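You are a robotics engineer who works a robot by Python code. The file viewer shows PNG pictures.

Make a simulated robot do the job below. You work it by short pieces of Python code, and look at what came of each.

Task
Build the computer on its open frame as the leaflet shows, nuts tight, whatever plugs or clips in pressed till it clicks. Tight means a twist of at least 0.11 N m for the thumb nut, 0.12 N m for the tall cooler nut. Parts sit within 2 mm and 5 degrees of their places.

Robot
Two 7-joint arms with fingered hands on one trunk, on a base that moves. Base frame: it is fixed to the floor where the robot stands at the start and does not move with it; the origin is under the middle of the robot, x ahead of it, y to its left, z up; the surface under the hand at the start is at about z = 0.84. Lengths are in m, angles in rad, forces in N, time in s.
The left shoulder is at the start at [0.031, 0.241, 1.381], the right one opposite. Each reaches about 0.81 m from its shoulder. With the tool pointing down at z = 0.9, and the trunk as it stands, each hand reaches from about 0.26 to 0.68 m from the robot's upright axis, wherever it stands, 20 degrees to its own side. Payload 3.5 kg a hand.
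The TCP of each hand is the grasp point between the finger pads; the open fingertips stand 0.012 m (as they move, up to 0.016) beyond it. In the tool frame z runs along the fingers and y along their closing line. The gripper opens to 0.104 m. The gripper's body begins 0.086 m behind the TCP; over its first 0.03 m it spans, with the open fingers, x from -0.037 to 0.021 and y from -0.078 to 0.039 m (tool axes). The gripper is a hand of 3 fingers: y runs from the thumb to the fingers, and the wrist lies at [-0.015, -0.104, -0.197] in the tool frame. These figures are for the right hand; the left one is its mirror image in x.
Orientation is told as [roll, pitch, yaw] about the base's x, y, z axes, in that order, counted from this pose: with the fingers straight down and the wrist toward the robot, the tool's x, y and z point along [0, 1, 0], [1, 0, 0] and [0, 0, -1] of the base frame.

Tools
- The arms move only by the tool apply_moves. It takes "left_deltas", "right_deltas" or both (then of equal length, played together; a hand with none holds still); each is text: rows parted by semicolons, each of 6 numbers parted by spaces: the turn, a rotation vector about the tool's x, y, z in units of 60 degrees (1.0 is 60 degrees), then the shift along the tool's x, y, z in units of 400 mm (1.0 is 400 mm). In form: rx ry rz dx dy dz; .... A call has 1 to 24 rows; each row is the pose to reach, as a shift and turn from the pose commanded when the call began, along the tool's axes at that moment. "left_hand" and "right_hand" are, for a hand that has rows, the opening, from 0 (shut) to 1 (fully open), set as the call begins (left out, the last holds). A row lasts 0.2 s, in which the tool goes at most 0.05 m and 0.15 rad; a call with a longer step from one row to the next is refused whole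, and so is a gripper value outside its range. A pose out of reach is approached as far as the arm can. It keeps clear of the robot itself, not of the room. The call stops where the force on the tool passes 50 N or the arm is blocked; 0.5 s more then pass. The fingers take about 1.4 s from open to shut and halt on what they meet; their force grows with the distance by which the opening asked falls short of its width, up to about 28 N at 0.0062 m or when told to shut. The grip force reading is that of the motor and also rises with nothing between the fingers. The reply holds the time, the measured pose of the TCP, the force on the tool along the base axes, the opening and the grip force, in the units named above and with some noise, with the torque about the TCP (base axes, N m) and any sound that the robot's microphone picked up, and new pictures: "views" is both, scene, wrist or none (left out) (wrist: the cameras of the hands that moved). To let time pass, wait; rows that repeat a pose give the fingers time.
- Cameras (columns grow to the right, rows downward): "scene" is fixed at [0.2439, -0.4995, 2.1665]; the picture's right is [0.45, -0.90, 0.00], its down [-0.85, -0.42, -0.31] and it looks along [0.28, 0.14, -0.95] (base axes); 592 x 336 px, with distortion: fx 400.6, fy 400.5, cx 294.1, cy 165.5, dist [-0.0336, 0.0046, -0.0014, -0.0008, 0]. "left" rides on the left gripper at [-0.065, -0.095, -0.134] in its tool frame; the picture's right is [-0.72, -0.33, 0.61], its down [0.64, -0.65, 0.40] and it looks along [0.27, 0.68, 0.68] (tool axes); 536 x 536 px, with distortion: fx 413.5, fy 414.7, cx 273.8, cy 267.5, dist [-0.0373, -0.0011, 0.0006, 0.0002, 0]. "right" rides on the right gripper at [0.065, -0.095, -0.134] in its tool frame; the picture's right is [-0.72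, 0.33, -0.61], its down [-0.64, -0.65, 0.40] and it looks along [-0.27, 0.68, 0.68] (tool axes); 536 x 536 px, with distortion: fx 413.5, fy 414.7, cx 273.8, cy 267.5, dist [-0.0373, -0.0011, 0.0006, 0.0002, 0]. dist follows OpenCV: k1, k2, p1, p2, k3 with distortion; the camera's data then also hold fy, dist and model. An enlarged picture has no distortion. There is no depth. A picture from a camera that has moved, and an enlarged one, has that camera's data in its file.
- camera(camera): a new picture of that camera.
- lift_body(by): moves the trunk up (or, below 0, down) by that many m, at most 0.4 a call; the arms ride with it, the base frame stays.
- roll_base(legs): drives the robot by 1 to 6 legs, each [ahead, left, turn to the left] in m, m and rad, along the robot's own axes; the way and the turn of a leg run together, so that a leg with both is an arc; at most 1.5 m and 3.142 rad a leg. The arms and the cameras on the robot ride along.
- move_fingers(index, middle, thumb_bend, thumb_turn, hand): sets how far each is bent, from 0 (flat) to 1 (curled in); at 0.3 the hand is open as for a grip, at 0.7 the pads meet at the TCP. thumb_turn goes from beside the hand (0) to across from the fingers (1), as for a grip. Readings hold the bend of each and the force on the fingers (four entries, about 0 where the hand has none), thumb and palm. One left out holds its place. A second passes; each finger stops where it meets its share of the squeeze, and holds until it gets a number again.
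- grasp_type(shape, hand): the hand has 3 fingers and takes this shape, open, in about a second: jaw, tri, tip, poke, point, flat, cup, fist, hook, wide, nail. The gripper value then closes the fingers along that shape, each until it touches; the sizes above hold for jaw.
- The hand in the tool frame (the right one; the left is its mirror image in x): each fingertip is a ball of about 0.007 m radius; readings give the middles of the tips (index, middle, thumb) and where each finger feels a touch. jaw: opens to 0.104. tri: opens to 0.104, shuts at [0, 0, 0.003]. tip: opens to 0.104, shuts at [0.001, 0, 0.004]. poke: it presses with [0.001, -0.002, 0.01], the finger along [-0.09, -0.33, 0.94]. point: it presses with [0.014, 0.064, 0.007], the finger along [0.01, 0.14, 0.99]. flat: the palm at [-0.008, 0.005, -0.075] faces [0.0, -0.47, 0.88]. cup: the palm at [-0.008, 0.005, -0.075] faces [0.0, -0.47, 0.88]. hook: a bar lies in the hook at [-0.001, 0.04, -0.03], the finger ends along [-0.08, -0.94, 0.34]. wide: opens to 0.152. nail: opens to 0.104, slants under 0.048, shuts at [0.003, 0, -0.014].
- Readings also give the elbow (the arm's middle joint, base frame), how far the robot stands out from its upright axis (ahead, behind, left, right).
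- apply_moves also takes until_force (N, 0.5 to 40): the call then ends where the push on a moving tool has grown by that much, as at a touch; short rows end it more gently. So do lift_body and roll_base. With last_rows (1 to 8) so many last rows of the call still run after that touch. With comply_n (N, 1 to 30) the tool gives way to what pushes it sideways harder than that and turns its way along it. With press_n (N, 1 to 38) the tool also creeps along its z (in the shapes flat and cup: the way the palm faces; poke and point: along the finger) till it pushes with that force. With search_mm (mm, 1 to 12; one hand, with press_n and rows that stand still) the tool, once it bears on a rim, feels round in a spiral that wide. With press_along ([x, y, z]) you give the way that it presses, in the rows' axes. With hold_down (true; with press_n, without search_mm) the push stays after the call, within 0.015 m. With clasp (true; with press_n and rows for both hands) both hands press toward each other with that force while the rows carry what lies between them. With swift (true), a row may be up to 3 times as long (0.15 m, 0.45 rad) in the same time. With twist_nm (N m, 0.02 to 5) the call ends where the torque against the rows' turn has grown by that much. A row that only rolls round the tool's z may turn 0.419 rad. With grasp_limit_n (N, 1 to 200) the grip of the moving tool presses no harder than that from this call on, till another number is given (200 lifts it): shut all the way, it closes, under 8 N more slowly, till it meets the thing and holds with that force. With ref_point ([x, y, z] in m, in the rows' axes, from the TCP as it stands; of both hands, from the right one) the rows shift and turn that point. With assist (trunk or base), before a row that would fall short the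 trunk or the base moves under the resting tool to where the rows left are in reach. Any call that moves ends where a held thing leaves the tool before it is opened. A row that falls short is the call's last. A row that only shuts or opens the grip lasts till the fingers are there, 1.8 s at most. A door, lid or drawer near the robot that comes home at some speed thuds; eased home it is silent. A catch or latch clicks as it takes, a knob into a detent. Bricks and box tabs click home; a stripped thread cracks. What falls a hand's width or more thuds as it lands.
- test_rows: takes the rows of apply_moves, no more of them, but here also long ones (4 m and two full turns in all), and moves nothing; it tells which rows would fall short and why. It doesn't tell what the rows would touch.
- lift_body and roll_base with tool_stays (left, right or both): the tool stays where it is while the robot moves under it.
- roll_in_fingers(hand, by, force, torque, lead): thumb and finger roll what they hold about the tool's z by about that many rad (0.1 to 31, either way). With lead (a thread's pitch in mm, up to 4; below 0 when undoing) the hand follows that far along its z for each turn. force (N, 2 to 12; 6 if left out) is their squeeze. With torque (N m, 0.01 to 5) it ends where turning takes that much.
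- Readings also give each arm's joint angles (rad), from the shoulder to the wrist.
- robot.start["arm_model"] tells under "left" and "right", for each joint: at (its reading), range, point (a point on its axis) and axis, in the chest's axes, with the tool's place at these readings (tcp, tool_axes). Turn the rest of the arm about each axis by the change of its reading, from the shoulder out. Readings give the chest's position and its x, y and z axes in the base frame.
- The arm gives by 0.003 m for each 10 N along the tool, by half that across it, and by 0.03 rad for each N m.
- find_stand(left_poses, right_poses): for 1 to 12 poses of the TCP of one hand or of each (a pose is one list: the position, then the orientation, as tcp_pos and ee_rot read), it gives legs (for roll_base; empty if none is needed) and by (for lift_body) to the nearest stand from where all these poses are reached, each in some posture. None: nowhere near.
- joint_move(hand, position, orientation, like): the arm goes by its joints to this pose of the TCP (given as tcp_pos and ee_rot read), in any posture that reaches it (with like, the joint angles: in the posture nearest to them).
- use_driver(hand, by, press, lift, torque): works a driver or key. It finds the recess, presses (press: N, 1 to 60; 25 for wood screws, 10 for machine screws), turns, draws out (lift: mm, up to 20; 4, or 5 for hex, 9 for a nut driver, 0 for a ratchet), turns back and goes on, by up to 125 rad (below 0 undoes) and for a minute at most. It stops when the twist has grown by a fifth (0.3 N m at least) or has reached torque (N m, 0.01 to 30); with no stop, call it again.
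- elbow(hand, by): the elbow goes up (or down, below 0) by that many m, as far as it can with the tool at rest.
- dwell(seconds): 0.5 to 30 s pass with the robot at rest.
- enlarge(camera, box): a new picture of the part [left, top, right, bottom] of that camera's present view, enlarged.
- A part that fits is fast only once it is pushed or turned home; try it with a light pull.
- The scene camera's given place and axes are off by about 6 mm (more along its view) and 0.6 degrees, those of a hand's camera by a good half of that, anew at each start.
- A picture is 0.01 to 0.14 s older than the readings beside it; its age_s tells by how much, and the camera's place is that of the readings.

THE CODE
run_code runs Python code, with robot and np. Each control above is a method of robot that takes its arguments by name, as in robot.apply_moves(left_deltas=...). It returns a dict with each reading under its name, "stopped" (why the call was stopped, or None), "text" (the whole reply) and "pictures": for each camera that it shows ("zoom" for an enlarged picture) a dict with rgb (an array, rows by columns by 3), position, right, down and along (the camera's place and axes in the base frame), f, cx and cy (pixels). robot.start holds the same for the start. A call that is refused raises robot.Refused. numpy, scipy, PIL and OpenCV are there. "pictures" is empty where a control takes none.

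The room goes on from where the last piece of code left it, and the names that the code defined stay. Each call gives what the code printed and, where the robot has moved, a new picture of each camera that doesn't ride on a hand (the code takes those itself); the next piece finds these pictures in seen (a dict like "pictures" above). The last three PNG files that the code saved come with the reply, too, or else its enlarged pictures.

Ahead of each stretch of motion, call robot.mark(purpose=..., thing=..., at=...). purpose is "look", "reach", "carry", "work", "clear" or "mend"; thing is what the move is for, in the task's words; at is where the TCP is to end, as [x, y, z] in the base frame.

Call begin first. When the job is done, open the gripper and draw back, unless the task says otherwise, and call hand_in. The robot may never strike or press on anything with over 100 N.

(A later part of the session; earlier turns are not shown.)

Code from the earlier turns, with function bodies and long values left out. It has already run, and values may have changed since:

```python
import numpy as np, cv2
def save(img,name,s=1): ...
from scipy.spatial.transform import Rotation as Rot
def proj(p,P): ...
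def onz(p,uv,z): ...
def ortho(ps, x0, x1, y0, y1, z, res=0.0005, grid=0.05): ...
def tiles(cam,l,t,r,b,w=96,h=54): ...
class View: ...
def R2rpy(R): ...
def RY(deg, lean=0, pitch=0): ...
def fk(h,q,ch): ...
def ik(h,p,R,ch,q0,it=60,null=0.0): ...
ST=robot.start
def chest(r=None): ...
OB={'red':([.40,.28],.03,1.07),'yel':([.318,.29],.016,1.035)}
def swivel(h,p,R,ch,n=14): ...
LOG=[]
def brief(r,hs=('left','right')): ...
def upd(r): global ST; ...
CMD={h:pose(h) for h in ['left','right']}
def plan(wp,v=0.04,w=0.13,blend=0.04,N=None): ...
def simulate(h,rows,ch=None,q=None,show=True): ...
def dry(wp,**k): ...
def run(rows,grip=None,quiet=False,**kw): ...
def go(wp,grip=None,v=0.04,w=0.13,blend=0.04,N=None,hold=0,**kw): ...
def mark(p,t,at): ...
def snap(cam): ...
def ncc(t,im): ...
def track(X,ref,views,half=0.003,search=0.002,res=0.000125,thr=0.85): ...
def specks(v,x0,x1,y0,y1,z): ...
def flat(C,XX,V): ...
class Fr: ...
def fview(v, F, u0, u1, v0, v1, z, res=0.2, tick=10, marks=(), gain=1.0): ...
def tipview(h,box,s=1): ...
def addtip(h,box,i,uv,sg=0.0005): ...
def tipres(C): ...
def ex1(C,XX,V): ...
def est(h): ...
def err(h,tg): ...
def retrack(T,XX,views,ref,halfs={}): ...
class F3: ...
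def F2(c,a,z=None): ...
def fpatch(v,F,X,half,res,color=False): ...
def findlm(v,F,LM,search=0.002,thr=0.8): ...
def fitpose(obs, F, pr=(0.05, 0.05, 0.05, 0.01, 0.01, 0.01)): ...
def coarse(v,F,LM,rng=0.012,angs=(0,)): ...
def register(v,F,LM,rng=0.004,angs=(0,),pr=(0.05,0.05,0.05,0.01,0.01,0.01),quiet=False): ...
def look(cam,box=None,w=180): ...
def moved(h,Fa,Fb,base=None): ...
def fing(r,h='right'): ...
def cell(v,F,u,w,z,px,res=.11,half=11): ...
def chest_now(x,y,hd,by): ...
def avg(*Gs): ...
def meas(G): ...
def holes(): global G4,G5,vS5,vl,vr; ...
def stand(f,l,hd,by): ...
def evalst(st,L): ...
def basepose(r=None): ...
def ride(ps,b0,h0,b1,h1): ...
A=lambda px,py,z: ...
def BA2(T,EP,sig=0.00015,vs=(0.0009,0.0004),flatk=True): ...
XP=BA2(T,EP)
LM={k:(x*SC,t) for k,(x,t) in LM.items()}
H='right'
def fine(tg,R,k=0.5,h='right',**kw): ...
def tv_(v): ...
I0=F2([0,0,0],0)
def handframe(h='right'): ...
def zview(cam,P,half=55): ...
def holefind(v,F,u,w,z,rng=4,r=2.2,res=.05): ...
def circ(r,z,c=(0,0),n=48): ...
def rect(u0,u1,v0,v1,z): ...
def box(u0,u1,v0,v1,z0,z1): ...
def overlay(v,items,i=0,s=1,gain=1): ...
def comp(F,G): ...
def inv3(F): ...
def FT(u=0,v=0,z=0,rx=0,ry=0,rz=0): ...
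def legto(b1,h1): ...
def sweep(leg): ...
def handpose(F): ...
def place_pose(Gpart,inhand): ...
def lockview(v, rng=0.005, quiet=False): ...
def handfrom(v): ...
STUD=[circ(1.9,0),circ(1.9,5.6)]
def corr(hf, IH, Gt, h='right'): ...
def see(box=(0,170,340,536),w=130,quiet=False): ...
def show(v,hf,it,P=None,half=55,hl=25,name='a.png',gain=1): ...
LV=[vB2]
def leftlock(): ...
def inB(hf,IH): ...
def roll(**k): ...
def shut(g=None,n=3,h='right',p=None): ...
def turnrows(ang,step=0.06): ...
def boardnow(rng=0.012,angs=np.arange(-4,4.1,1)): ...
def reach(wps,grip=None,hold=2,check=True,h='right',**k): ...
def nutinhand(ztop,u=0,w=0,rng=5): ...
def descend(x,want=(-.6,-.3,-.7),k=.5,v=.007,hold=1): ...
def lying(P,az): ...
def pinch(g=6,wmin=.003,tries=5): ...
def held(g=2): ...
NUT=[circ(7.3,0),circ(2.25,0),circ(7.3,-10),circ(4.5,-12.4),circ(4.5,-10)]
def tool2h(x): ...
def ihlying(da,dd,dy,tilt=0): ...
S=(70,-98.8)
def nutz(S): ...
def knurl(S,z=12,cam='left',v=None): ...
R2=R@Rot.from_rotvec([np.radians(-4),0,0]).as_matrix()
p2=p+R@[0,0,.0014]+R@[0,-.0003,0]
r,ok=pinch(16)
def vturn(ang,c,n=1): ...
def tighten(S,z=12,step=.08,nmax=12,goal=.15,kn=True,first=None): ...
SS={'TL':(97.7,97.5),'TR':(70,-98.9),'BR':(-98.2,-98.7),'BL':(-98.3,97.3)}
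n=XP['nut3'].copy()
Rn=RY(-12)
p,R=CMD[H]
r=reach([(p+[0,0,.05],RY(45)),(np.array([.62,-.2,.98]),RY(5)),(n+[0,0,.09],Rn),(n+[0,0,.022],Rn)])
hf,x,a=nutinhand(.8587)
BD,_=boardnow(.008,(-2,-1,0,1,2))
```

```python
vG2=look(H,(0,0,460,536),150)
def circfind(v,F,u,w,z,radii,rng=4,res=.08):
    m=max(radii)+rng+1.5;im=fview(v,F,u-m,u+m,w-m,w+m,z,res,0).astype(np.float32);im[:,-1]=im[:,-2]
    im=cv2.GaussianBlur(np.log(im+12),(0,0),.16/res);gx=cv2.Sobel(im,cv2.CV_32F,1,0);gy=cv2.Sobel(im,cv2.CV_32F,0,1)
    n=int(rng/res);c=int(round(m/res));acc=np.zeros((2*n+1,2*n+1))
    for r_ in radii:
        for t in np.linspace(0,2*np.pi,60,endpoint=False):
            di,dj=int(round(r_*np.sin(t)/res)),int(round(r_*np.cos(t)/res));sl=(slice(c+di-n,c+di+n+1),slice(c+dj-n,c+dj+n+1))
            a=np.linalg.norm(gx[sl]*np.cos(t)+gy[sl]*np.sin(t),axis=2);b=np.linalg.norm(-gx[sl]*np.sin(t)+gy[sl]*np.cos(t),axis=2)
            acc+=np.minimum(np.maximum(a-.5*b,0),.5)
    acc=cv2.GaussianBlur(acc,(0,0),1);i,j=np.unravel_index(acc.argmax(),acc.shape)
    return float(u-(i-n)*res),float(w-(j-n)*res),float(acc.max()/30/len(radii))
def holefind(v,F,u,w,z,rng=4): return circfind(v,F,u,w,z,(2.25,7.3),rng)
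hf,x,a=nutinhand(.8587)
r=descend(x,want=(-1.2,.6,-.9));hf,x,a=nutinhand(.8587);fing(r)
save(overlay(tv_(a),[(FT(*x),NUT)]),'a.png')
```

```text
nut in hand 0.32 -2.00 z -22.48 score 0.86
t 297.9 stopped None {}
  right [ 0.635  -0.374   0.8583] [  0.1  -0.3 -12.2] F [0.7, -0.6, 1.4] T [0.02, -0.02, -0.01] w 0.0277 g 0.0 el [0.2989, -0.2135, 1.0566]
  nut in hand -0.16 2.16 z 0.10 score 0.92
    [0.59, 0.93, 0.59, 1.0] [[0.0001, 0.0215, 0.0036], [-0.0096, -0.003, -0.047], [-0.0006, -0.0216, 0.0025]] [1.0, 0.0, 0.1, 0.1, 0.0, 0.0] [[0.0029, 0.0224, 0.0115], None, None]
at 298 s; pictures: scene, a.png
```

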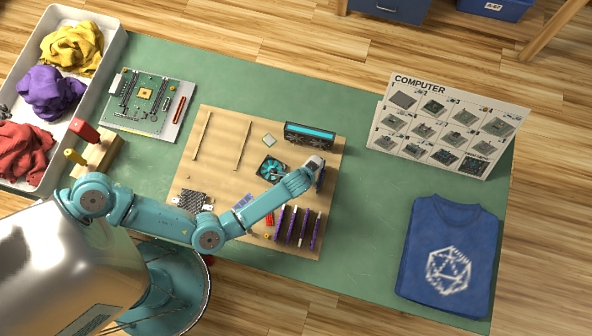

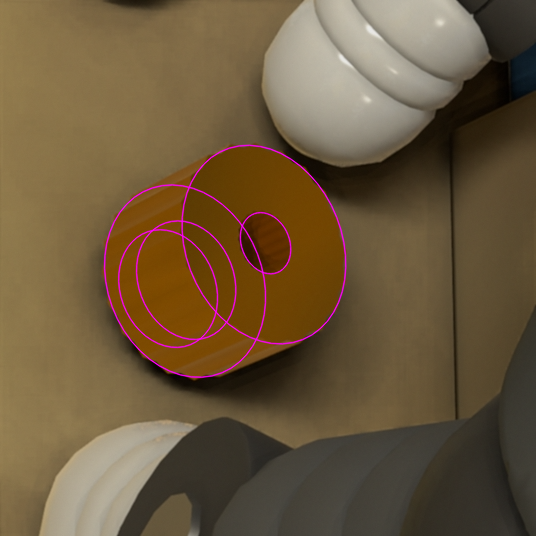

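```python
p,R=CMD[H]
r=run({H:[(p+R@[.0024,.0004,-.0012],R),(p+R@[.002,.0004,-.0012],R)]},quiet=True);fing(r)
hf,x,a=nutinhand(.8587)
if abs(x[1]-.5)<0.9:
    r,ok=pinch(7.5)
    if ok:
        p,R=CMD[H];mark('carry','thumb nut',BD.mm(*SS['BR'],16))
        r=run({H:[(p+[0,0,z],R) for z in (.003,.01,.02,.03)]});fing(r)
hf=handframe();a=zview(H,hf.t,45);x2=holefind(tv_(a),I0,0,0,x[2]);print(x2)
save(overlay(tv_(a),[(FT(x2[0],x2[1],x[2]),NUT)]),'a.png')
```

```text
[0.59, 0.93, 0.59, 1.0] [[0.0001, 0.0215, 0.0036], [-0.0096, -0.003, -0.047], [-0.0006, -0.0216, 0.0025]] [0.7, 0.0, 0.0, 0.0, 0.1, 0.0] [[0.0037, 0.0231, 0.0116], None, None]
  nut in hand -0.32 1.04 z 0.50 score 0.90
t 299.9 stopped None {}
  right [ 0.6363 -0.3733  0.8584] [  0.1  -0.2 -12.1] F [-0.5, 0.2, 1.1] T [0.0, 0.01, 0.03] w 0.0108 g 7.5 el [0.2967, -0.2144, 1.0533]
    [0.67, 0.96, 0.64, 1.0] [[0.0018, 0.0103, 0.0043], [-0.0084, -0.0028, -0.0506], [0.0006, -0.0136, 0.0023]] [6.3, 0.1, 0.1, 0.0, 5.9, 0.0] [[0.0023, 0.006, 0.004], None, [0.0022, -0.0086, 0.0032]]
t 301.2 stopped None {}
  right [ 0.6358 -0.3726  0.8891] [  0.1  -0.2 -12.1] F [0.6, 0.2, 0.1] T [0.01, -0.01, -0.03] w 0.01 g 3.5 el [0.2914, -0.2232, 1.0639]
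    [0.66, 0.98, 0.64, 1.0] [[0.0009, 0.0114, 0.0039], [-0.0089, -0.003, -0.0546], [-0.0002, -0.0152, 0.0037]] [2.7, 0.0, 0.0, 0.1, 2.8, 0.1] [[0.0017, 0.0062, 0.0039], None, [0.0025, -0.0087, 0.0034]]
(-2.0, 2.08, 0.7272425847255154)
at 301 s; pictures: scene, a.png
```

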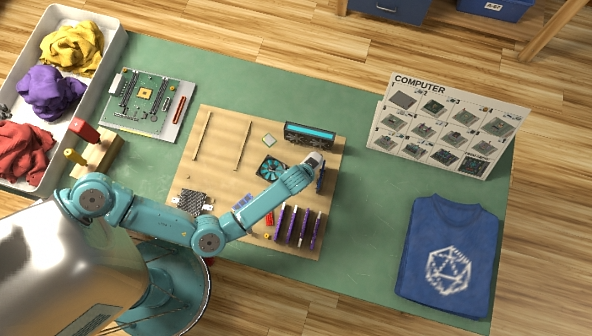

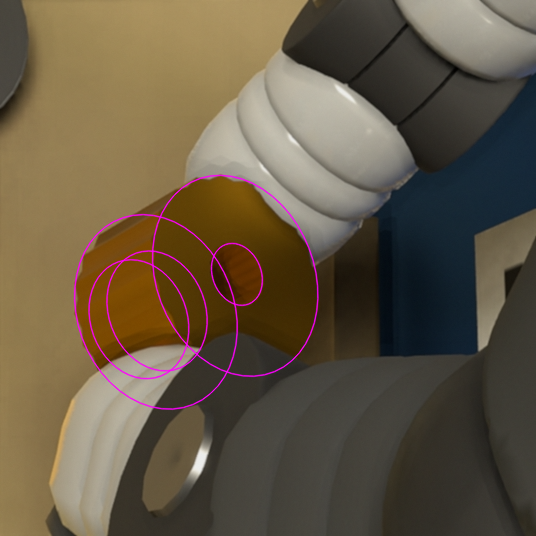

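```python
IH=FT(x2[0],x2[1],x[2]);S=SS['BR'];p,R=CMD[H]
tg=place_pose(comp(BD,FT(*S,30,rz=30)),IH)
r=reach([(p+[0,0,.055],R),(np.array([.58,-.1,.96]),RY(15)),(tg[0]+[0,0,.035],tg[1]),tg],hold=2);fing(r)
def nutcheck(S,IH,lock=True):
    try: v,hf=see()
    except Exception as e: print('no lock',e);v=View(H,snap(H));hf=handframe()
    a=zview(H,hf.t,45);x2=holefind(tv_(a),I0,IH.t[0]*1e3,IH.t[1]*1e3,IH.t[2]*1e3,rng=2);IH=FT(x2[0],x2[1],IH.t[2]*1e3);print(x2,inB(hf,IH))
    show(v,hf,[(comp(hf,IH),NUT),(comp(BD,FT(*S,0)),STUD)],half=55,hl=22);return v,hf,IH
v,hf,IH=nutcheck(S,IH)
```

```text
right rows 18 err 0.0000 margin 0.02 clear 0.082 red row 16 elbow [ 0.3448 -0.1389  0.9938] q [-0.47  0.5   0.65  2.41  0.55 -1.4   0.39]
t 303.3 stopped stopped in row 9 (right hand): the held thing left the tool; the commanded pose is now the measured one {'heard': 'thud'}
  right [ 0.5953 -0.1827  0.9508] [-0.3 -0.4  6.8] F [0.5, 0.0, 0.0] T [0.03, 0.0, 0.0] w 0.0 g 0.0 el [0.2314, -0.2097, 1.0481]
  err right [0.1 0.3 0.2 0.9 0.3 0.2]
    [0.7, 0.93, 0.69, 1.0] [[0.0023, 0.005, 0.004], [-0.0087, -0.004, -0.0474], [-0.0002, -0.0085, 0.003]] [0.0, 0.0, 0.0, 0.0, 0.0, 0.0] None
no lock need at least one array to concatenate
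(0.0, 4.08, 0.24434557003724072) F3 t=[-111.78 -455.25   88.1 ] rpy=[-0.23 -0.39 -5.06]
at 303 s; pictures: scene, a.png
```

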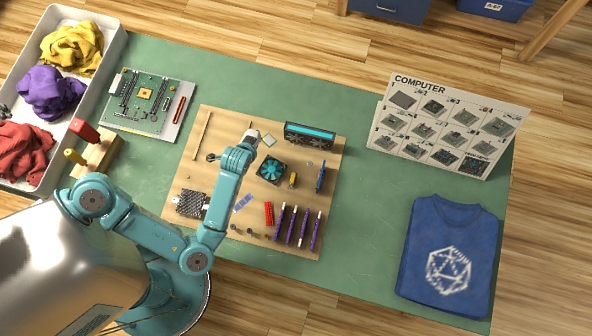

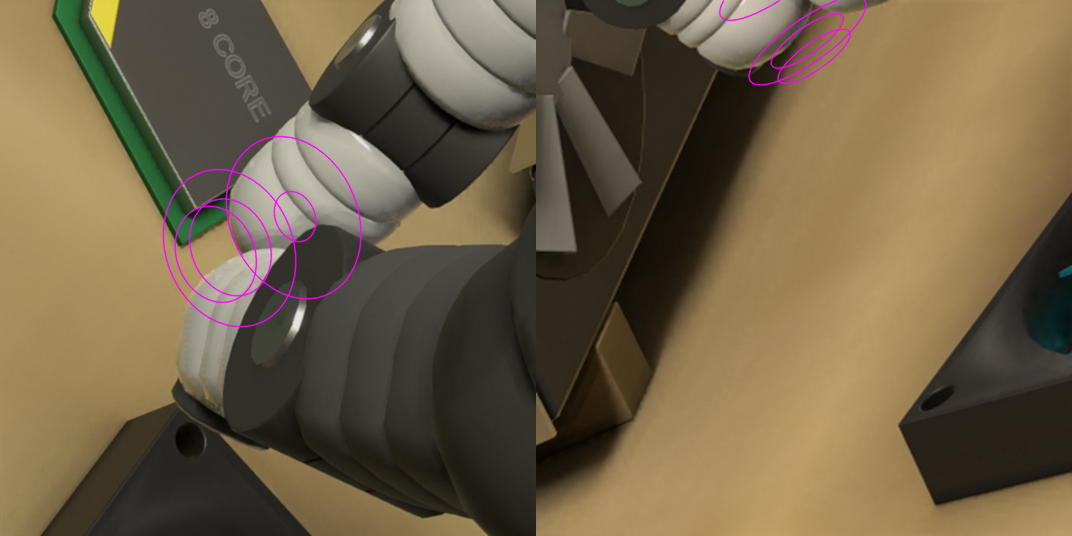

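```python
vS9=View('scene',tiles('scene',85,55,370,275))
save(ortho(vS9.fixed(),0.25,0.85,-0.55,0.15,0.85,res=.0006),'a.png')
save(np.hstack([snap('left')['rgb'],snap('right')['rgb']]),'b.png')
```

```text
at 303 s; pictures: a.png, b.png
```

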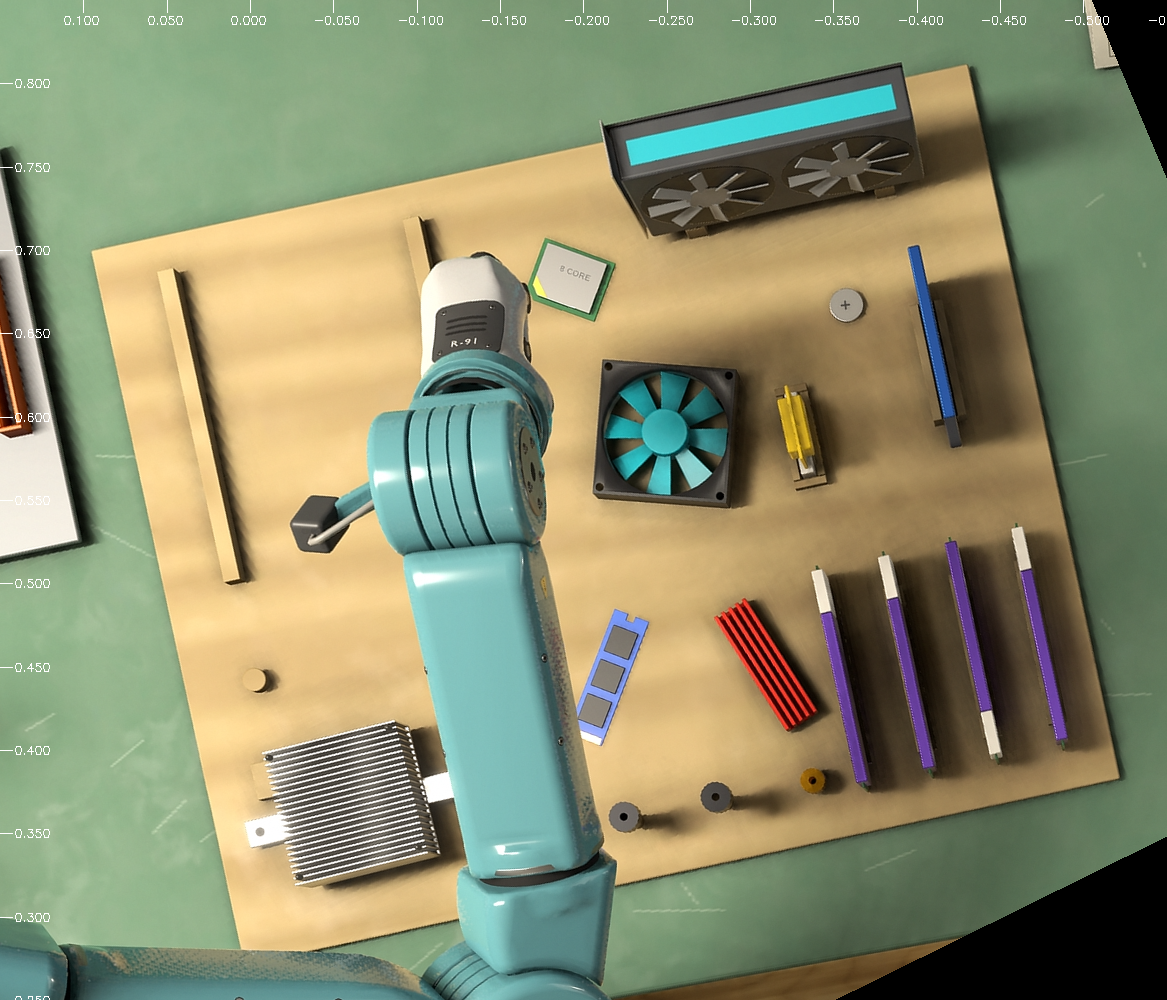

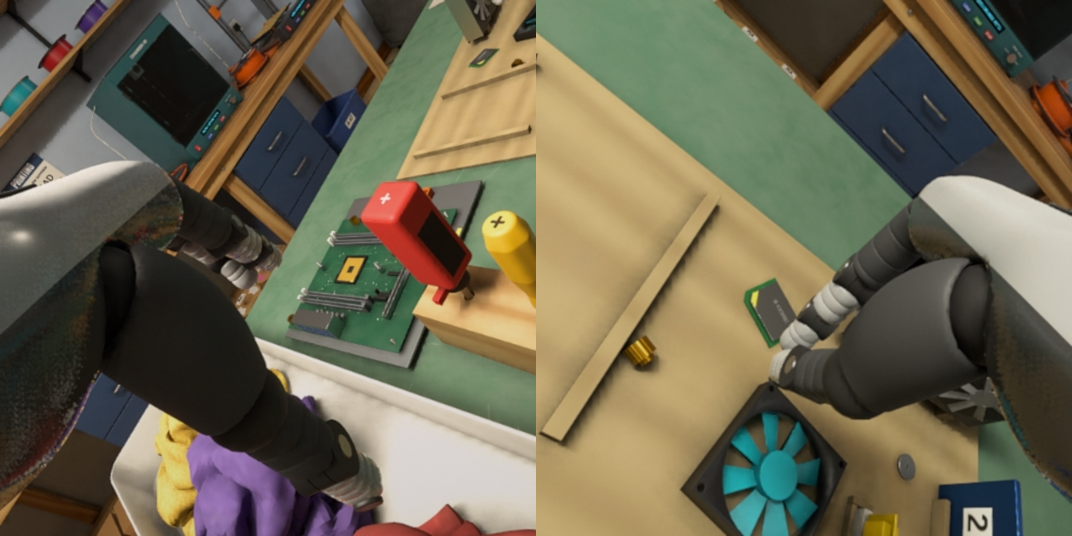

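```python
v=View(H,snap(H));P=onz(v.fixed()[0],np.array([641-536,351.]),.8538);print(P)
a=zview(H,P,45);b=zview('left',P,14);b.pos0,b.R0,b.d=LV[0].pos0,LV[0].R0,LV[0].d
FN=F2([P[0],P[1],0],0,0)
save(np.hstack([a.ps[0]['rgb'],b.ps[0]['rgb']]),'a.png');save(fview(a,FN,-22,22,-22,22,853.8,res=.07,tick=5),'b.png')
```

```text
[ 0.5897 -0.1402  0.8538]
at 303 s; pictures: a.png, b.png
```

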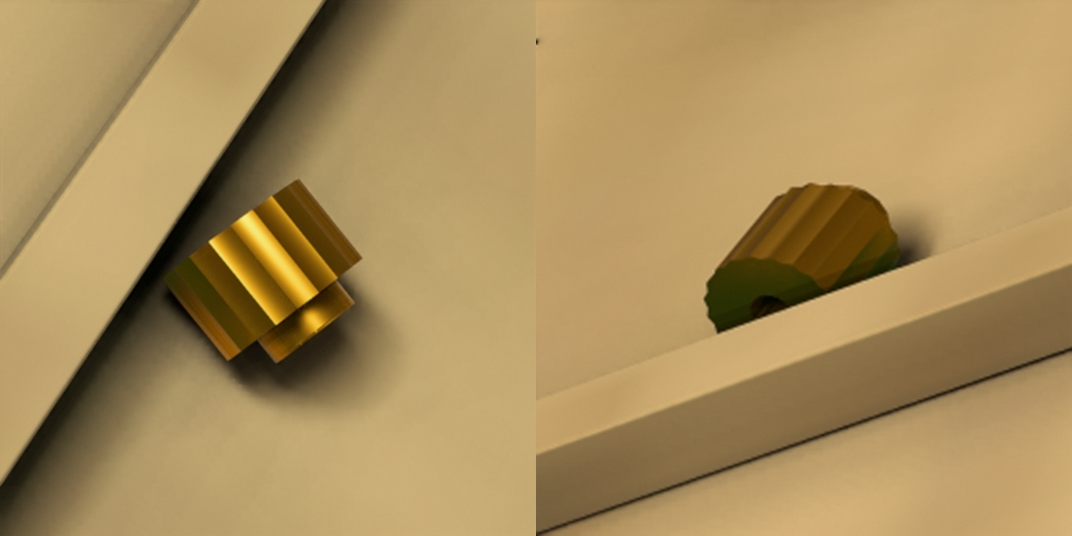

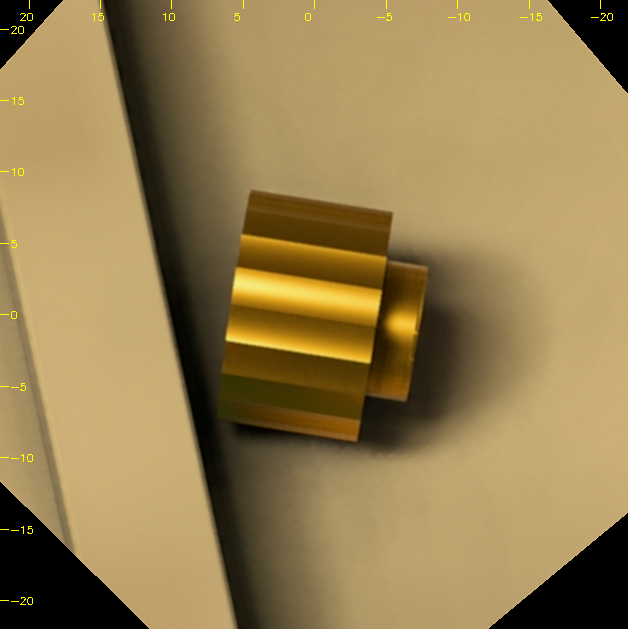

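```python
NUT=[circ(7.3,0),circ(2.25,0),circ(7.3,-10),circ(4.3,-13),circ(4.3,-10)]
Pn=np.array([.5897,-.1396,.8533]);ZC=.846
dirv=lambda a:np.array([np.cos(np.radians(a)),np.sin(np.radians(a)),0])
th=np.array([0,-.0216,.0028])
t0=Pn-.0205*dirv(11.4)+.0007*dirv(101.4);t0[2]=ZC+.0098
t1=t0+.031*dirv(-3);t1[2]=ZC+.0102
at=lambda t,R:(t-R@th,R)
R0_=RY(8,-12);R1_=RY(-8.5,-35)
mark('mend','thumb nut',Pn)
r=reach([at(t0+[0,0,.05],R0_),at(t0+[0,0,.016],R0_)],grip=.27,v=.03,hold=3)
hf=handframe();a=zview(H,Pn,70);save(overlay(a,[(lying(Pn,-98.5),NUT),(F2(t0,0),[circ(7,0)])]),'a.png');fing(r)
```

```text
right rows 5 err 0.0000 margin 0.30 clear 0.094 tab row 4 elbow [ 0.2151 -0.1799  1.0115] q [-0.7   0.1   1.3   2.16  0.59 -1.23  0.07]
t 305.0 stopped None {}
  right [ 0.5916 -0.1408  0.8742] [-11.9   0.1   7.8] F [0.2, 0.3, 0.2] T [-0.01, -0.01, -0.01] w 0.0253 g 0.0 el [0.2148, -0.1819, 1.0122]
  err right [ 0.7 -0.6 -0.4  0.6  2.9 -4.5]
    [0.58, 0.93, 0.6, 1.0] [[-0.0001, 0.0202, 0.0037], [-0.0089, -0.0042, -0.0475], [-0.0005, -0.0214, 0.0027]] [0.0, 0.0, 0.0, 0.0, 0.1, 0.0] None
at 305 s; pictures: scene, a.png
```

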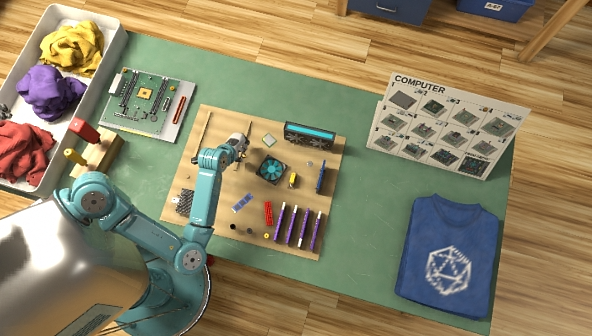

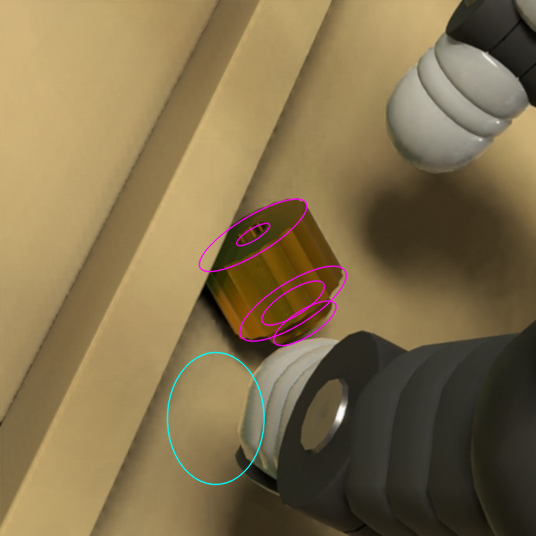

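```python
r=go({H:[at(t0,R0_),at(t0+.012*dirv(0),RY(2,-16)),at(t1,R1_)]},v=.005,w=.06,blend=.003,hold=1,until_force=4);fing(r)
hf=handframe();Pg=hf.t.copy();Pg[2]=.8533;a=zview(H,Pg,60)
FN=F2([Pg[0],Pg[1],0],-8.5)
save(np.hstack([a.ps[0]['rgb'],fview(a,FN,-20,20,-20,20,853.3,res=.0746,tick=5)]),'a.png');print(Pg)
```

```text
t 308.2 stopped None {}
  right [ 0.6211 -0.1476  0.8584] [-35.2  -0.2  -8.7] F [-0.7, 0.9, -0.4] T [-0.02, -0.02, 0.0] w 0.027 g 0.1 el [0.2812, -0.1402, 0.9799]
    [0.59, 0.93, 0.59, 1.0] [[-0.0001, 0.0202, 0.0037], [-0.0089, -0.0042, -0.0475], [-0.0005, -0.0214, 0.0027]] [0.1, 0.0, 0.1, 0.0, 0.1, 0.0] None
[ 0.6219 -0.1471  0.8533]
at 308 s; pictures: scene, a.png
```

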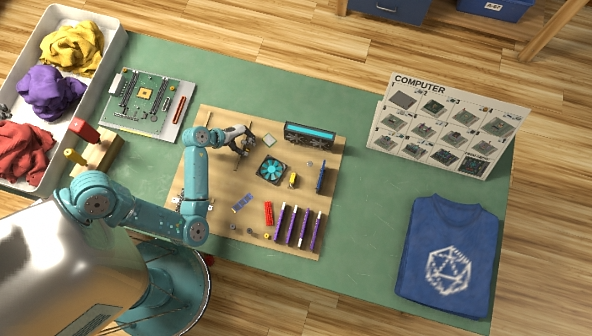

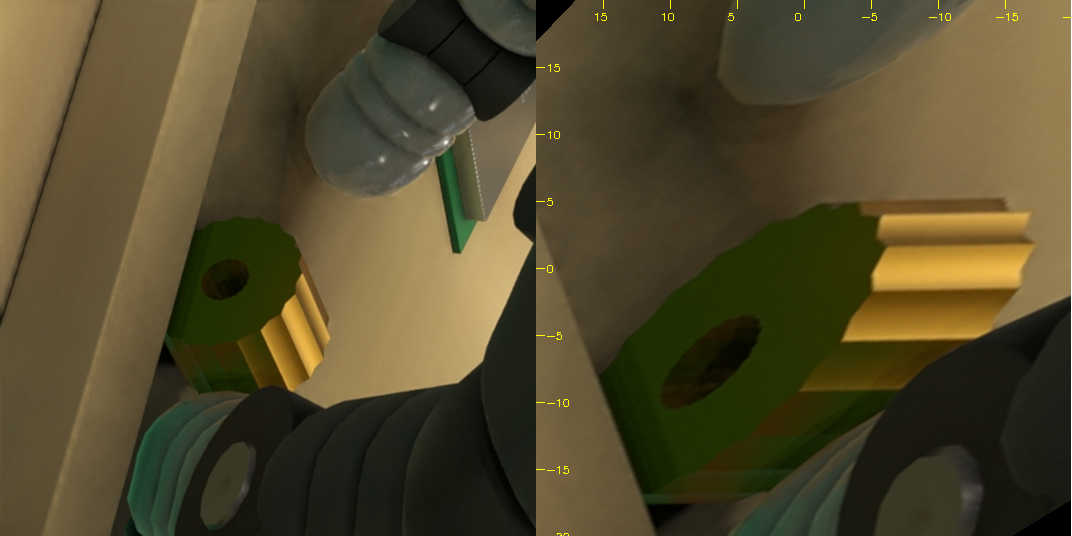

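```python
p,R=CMD[H];d=FN.R@np.array([-.0058,.0038,0])
r=go({H:[(p+d*1.05,R),(p+d*1.05-[0,0,.0014],R)]},v=.003,blend=.001,hold=1,until_force=2);fing(r)
hf=handframe();Pc=FN.mm(-7,1.9,853.3);a=zview(H,Pc,50)
print('pinch centre - nut',FN.R.T@(hf.t+est(H)[1]@[.0005,-.0012,.004]-Pc)*1e3)
save(overlay(a,[(lying(Pc,-98.2),NUT)],gain=1.5),'a.png')
```

```text
t 309.7 stopped None {}
  right [ 0.6157 -0.1417  0.8574] [-35.1  -0.2  -8.6] F [0.4, -1.9, 2.1] T [-0.05, 0.01, 0.03] w 0.0265 g 0.2 el [0.2756, -0.1393, 0.9772]
    [0.59, 0.93, 0.59, 1.0] [[-0.0001, 0.0202, 0.0037], [-0.0089, -0.0042, -0.0475], [-0.0019, -0.0222, 0.0035]] [0.8, 0.0, 0.0, 0.1, 0.9, 0.1] [[0.0015, 0.0235, 0.013], None, [0.0027, -0.025, 0.0121]]
pinch centre - nut [-0.0771  0.6104  0.9741]
at 310 s; pictures: scene, a.png
```

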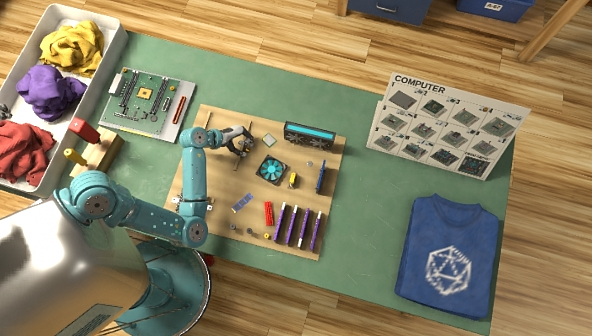

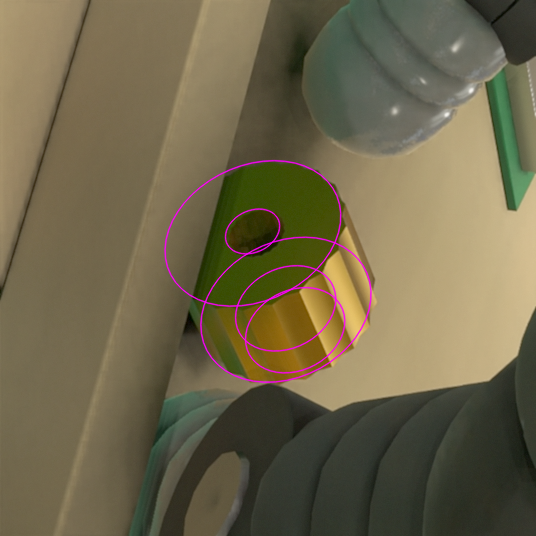

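```python
r,ok=pinch(9)
hf0=handframe();IH=comp(inv3(hf0),lying(Pc,-98.2))
if ok:
    p,R=CMD[H];r=run({H:[(p+[0,0,z],R) for z in (.002,.006,.014,.025,.035,.035)]});fing(r)
hf=handframe();a=zview(H,hf.t,45);save(overlay(tv_(a),[(IH,NUT)],gain=1.5),'a.png');print(IH)
```

```text
t 311.3 stopped None {}
  right [ 0.6183 -0.1424  0.8583] [-35.1  -0.3  -8.6] F [1.1, -0.1, 3.0] T [-0.01, -0.05, -0.01] w 0.0086 g 9.3 el [0.2789, -0.1373, 0.9763]
    [0.66, 0.96, 0.65, 1.0] [[0.0005, 0.0102, 0.0042], [-0.0095, -0.0025, -0.0522], [-0.0005, -0.0132, 0.0029]] [11.4, 0.0, 0.1, 0.1, 8.6, 0.0] [[0.0013, 0.0083, 0.0053], None, [0.0004, -0.0073, 0.003]]
t 312.9 stopped None {}
  right [ 0.6169 -0.1429  0.8918] [-35.1  -0.1  -8.6] F [-0.4, -0.3, 0.2] T [0.01, -0.01, 0.0] w 0.0074 g 4.2 el [0.2868, -0.1447, 0.982]
    [0.66, 0.99, 0.66, 1.0] [[0.0016, 0.0113, 0.0041], [-0.0073, -0.0032, -0.0565], [-0.0003, -0.0141, 0.0037]] [4.6, 0.0, 0.1, 0.0, 4.7, 0.0] [[-0.0001, 0.0063, 0.004], None, [0.0009, -0.0075, 0.0034]]
F3 t=[-2.54  5.15 -2.82] rpy=[  0.05 -54.92 -89.53]
at 313 s; pictures: scene, a.png
```

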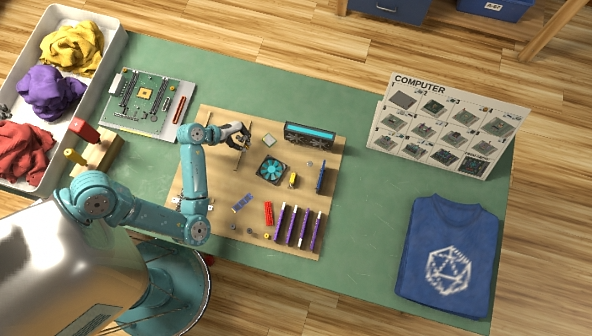

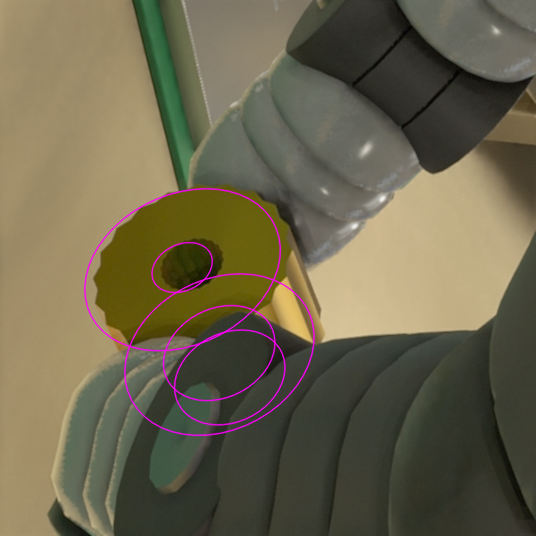

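```python
u_,w_,s_=circfind(tv_(a),IH,0,0,0,(2.25,7.3),rng=2.5);print(u_,w_,s_);IH=comp(IH,FT(u_,w_,0))
S=SS['BR'];p,R=CMD[H]
for yaw in (10,30,50):
    tg=place_pose(comp(BD,FT(*S,29,rz=yaw-12-90)),IH)
    w2=[(p+[0,0,.05],R),(np.array([.58,.03,.96]),RY(yaw/2,15)),(tg[0]+[0,0,.03],tg[1]),tg];print(np.degrees(R2rpy(tg[1])));simulate(H,plan({H:w2})[H])
```

```text
0.64 0.32 0.9191944416699729
[54.9214  0.4306  9.6213]
right rows 16 err 0.0000 margin 0.09 clear 0.024 tab row 12 elbow [0.2034 0.0594 0.9223] q [ 0.11 -0.26  1.41  2.18  0.99 -1.49  0.05]
[54.9214  0.4306 29.6213]
right rows 17 err 0.0000 margin 0.14 clear 0.024 tab row 16 elbow [0.2673 0.0215 0.9189] q [ 0.07 -0.02  1.34  1.96  1.14 -1.7  -0.05]
[54.9214  0.4306 49.6213]
right rows 18 err 0.0000 margin 0.12 clear 0.037 tab row 17 elbow [ 0.3287 -0.0085  0.9322] q [ 0.05  0.22  1.2   1.71  1.29 -1.84 -0.17]
at 313 s; pictures: none, as the robot has not moved
```

```python
OB.update({'cool':([.362,-.068],.058,.897),'talln':([.363,-.258],.04,.887),'ram':([.45,-.42],.09,.88),'gpuL':([.735,-.275],.04,.935),'gpuR':([.755,-.36],.04,.935),'ssd':([.64,-.41],.045,.918),'plug':([.588,-.33],.022,.885),'blk':([.41,.285],.05,.913),'blk2':([.31,.285],.05,.913)})
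for yaw in (0,20,45,70):
    tg=place_pose(comp(BD,FT(*S,17,rz=yaw-12-90)),IH)
    o=[a_ for a_ in swivel(H,tg[0],tg[1],chest(),40) if a_[2]>.08];o.sort(key=lambda a_:-a_[3][2]);print(yaw,o[:1])
    ch=chest();ch2=chest_now(*basepose()[0][:2],basepose()[1],-.06)
    o=[a_ for a_ in swivel(H,tg[0],tg[1],ch2,40) if a_[2]>.08];o.sort(key=lambda a_:-a_[3][2]);print('   up',o[:1],o[-1:])
```

```text
0 [(np.float64(0.043), 'cool', np.float64(0.27), [0.53, -0.08, 1.23], [-0.04, 1.7, -1.27, 2.24, -0.93, -1.23, -2.56])]
   up [(np.float64(0.043), 'cool', np.float64(0.5), [0.52, -0.07, 1.24], [0.51, 1.36, -1.88, 1.87, -0.92, -1.21, -2.5])] [(np.float64(0.043), 'cool', np.float64(0.17), [0.16, -0.04, 1.04], [-0.3, -0.23, 0.94, 1.87, 1.1, -0.72, 0.04])]
20 [(np.float64(0.049), 'tab', np.float64(0.47), [0.53, -0.08, 1.25], [0.02, 1.77, -1.33, 2.04, -1.36, -0.98, -2.3])]
   up [(np.float64(0.049), 'tab', np.float64(0.57), [0.52, -0.08, 1.25], [0.63, 1.42, -2.0, 1.68, -1.36, -0.98, -2.27])] [(np.float64(0.049), 'tab', np.float64(0.23), [0.24, 0.06, 1.02], [0.18, -0.17, 1.49, 1.68, 0.96, -1.49, -0.41])]
45 [(np.float64(0.049), 'tab', np.float64(0.77), [0.54, -0.06, 1.25], [-0.31, 1.79, -0.95, 1.74, 1.17, 0.94, 1.29])]
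   up [(np.float64(0.049), 'tab', np.float64(0.74), [0.52, -0.08, 1.25], [0.49, 1.4, -1.73, 1.36, -2.12, -0.87, -1.76])] [(np.float64(0.049), 'tab', np.float64(0.43), [0.31, -0.02, 1.03], [0.0, 0.17, 1.14, 1.36, 1.21, -1.57, -0.48])]
70 [(np.float64(0.049), 'tab', np.float64(0.25), [0.55, -0.02, 1.23], [-0.91, 1.81, -0.29, 1.41, 0.67, 1.12, 1.6])]
   up [(np.float64(0.049), 'tab', np.float64(0.32), [0.52, -0.02, 1.22], [0.86, 1.21, -2.11, 0.94, -2.54, -1.18, -1.47])] [(np.float64(0.049), 'tab', np.float64(0.12), [0.4, 0.02, 1.06], [0.25, 0.4, 1.1, 0.94, 0.98, -1.89, -0.8])]
at 313 s; pictures: none, as the robot has not moved
```

```python
def elbowsim(h,dz,q=None,ch=None):
    ch=ch or chest();q=np.array(ST[h+'_joint angles']) if q is None else q.copy();p,R,P,A=fk(h,q,ch);z0=P[3][2]
    for i in range(200):
        x,Rr,P,A=fk(h,q,ch)
        if abs(P[3][2]-z0)>=abs(dz): break
        J=np.vstack([np.cross(A,x-P).T,A.T]);n=np.linalg.svd(J)[2][-1];g=np.r_[np.cross(A[:3],P[3]-P[:3])[:,2],0,0,0,0]
        q,e,_=ik(h,p,R,ch,q+0.02*n*np.sign(n@g)*np.sign(dz))
    return q
for dz in (.08,.14):
  q=elbowsim(H,dz);print(dz,np.round(q,2))
  for yaw in (25,45):
    tg=place_pose(comp(BD,FT(*S,29,rz=yaw-12-90)),IH)
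    w2=[(p+[0,0,.05],R),(np.array([.58,.03,.96]),RY(yaw/2,15)),(tg[0]+[0,0,.03],tg[1]),tg];simulate(H,plan({H:w2})[H],q=q)
```

```text
0.08 [-0.85  0.5   0.94  2.15  0.11 -1.63  0.69]
right rows 17 err 0.0000 margin 0.13 clear 0.016 cool row 16 elbow [ 0.2466 -0.0916  0.9465] q [-0.34  0.09  1.04  2.02  1.36 -1.2   0.14]
right rows 18 err 0.0000 margin 0.16 clear 0.014 cool row 17 elbow [ 0.3207 -0.1099  0.9656] q [-0.33  0.35  0.96  1.77  1.59 -1.36 -0.07]
0.14 [-1.09  0.65  0.92  2.15  0.25 -1.58  0.96]
right rows 17 err 0.0000 margin 0.03 clear 0.052 cool row 16 elbow [ 0.2685 -0.1598  0.991 ] q [-0.59  0.26  0.87  2.02  1.51 -0.88  0.19]
right rows 18 err 0.0000 margin 0.03 clear 0.061 tab row 17 elbow [ 0.3421 -0.1597  1.0098] q [-0.55  0.51  0.82  1.77  1.81 -1.09 -0.11]
at 313 s; pictures: none, as the robot has not moved
```

```python
mark('mend','thumb nut',BD.mm(*S,16))
def lift(by,**k):
    r=upd(robot.lift_body(by=by,**k));brief(r)
    for h in CMD: CMD[h]=est(h)
    return r
def leftlock():
    v=View('left',snap('left'));uv=proj(v.fixed()[0],np.array([BD.mm(u,w,0) for u in(-70,100) for w in (-60,80)]));l,t=uv.min(0);r_,b=uv.max(0)
    LV[0]=lockview(View('left',tiles('left',l,t,r_,b,w=80,h=80)));LV[0].box=(l,t,r_,b)
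def boardnow(rng=0.008,angs=(-2,-1,0,1,2)):
    v=View('left',tiles('left',*LV[0].box,w=80,h=80));v.pos0,v.R0,v.d=LV[0].pos0,LV[0].R0,LV[0].d
    G,o=register(v,BD,LM,rng,angs,pr=(.0005,.0005,.05,.02,.02,.0002),quiet=True);print('  board moved',comp(inv3(BD),G),len(o));return F2(G.t,G.a,BD.t[2]),v
r=lift(0.09);fing(r)
if held():
    tg=place_pose(comp(BD,FT(*S,29,rz=40-12-90)),IH)
    r=reach([(np.array([.58,.03,.97]),RY(20,15)),(tg[0]+[0,0,.03],tg[1]),tg],hold=2,v=.032);fing(r)
    leftlock()
    try: v,hf=see((0,100,340,536))
    except Exception as e: v=View(H,snap(H));hf=handframe();print('nolock')
    a=zview(H,hf.t,45);u_,w_,s_=circfind(tv_(a),IH,0,0,0,(2.25,7.3),rng=2.5);print(u_,w_,s_);IH=comp(IH,FT(u_,w_,0));print(inB(hf,IH))
    show(v,hf,[(comp(hf,IH),NUT),(comp(BD,FT(*S,0)),STUD)],P=BD.mm(*S,15),half=55,hl=22);save(np.hstack([snap('left')['rgb'],snap('right')['rgb']]),'b.png')
```

```text
t 314.6 stopped None {}
  left [0.2832 0.4404 1.2425] [ -0.3 -14.3 -26.4] F [-0.9, 0.5, -0.4] T [0.02, 0.05, 0.0] w 0.097 g 0.0 el [-0.0566, 0.4744, 1.2312]
  right [ 0.6167 -0.1418  0.9816] [-35.1  -0.1  -8.7] F [-0.2, 0.8, 0.8] T [0.0, 0.0, 0.01] w 0.0074 g 4.0 el [0.2839, -0.0801, 1.0313]
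    [0.66, 0.99, 0.66, 1.0] [[0.0016, 0.0113, 0.0041], [-0.0073, -0.0032, -0.0565], [-0.0003, -0.0141, 0.0037]] [4.6, 0.0, 0.0, 0.0, 4.6, 0.0] [[0.0002, 0.0063, 0.0041], None, [0.0007, -0.008, 0.0042]]
right rows 17 err 0.0000 margin 0.25 clear 0.061 tab row 16 elbow [0.2933 0.0228 1.0137] q [ 0.12  0.06  1.32  1.52  1.05 -1.7  -0.43]
t 318.5 stopped None {}
  right [0.5394 0.1707 0.891 ] [55.1  0.3 39.4] F [0.2, -0.8, 0.1] T [0.01, -0.01, -0.01] w 0.0068 g 4.3 el [0.2915, -0.0094, 1.0142]
  err right [ 0.2 -0.6  2.   2.4  1.6 -4.6]
    [0.65, 0.99, 0.66, 1.0] [[0.0015, 0.0111, 0.0052], [-0.0073, -0.0032, -0.0565], [-0.0001, -0.0123, 0.0029]] [4.7, 0.0, 0.0, 0.0, 4.8, 0.1] [[-0.0005, 0.0055, 0.0043], None, [0.0014, -0.0073, 0.0034]]
 lock left n 18 / 19 med 0.027 board off [ 1.4  1.  -0.6] 0.02
 lock right n 16 / 16 med 0.019 board off [ 0.3  0.2 -0.3] -0.03
0.16 0.4 0.8953672893996135
F3 t=[-97.94 -99.84  31.91] rpy=[ -0.09   0.17 -62.23]
at 319 s; pictures: scene, a.png, b.png
```

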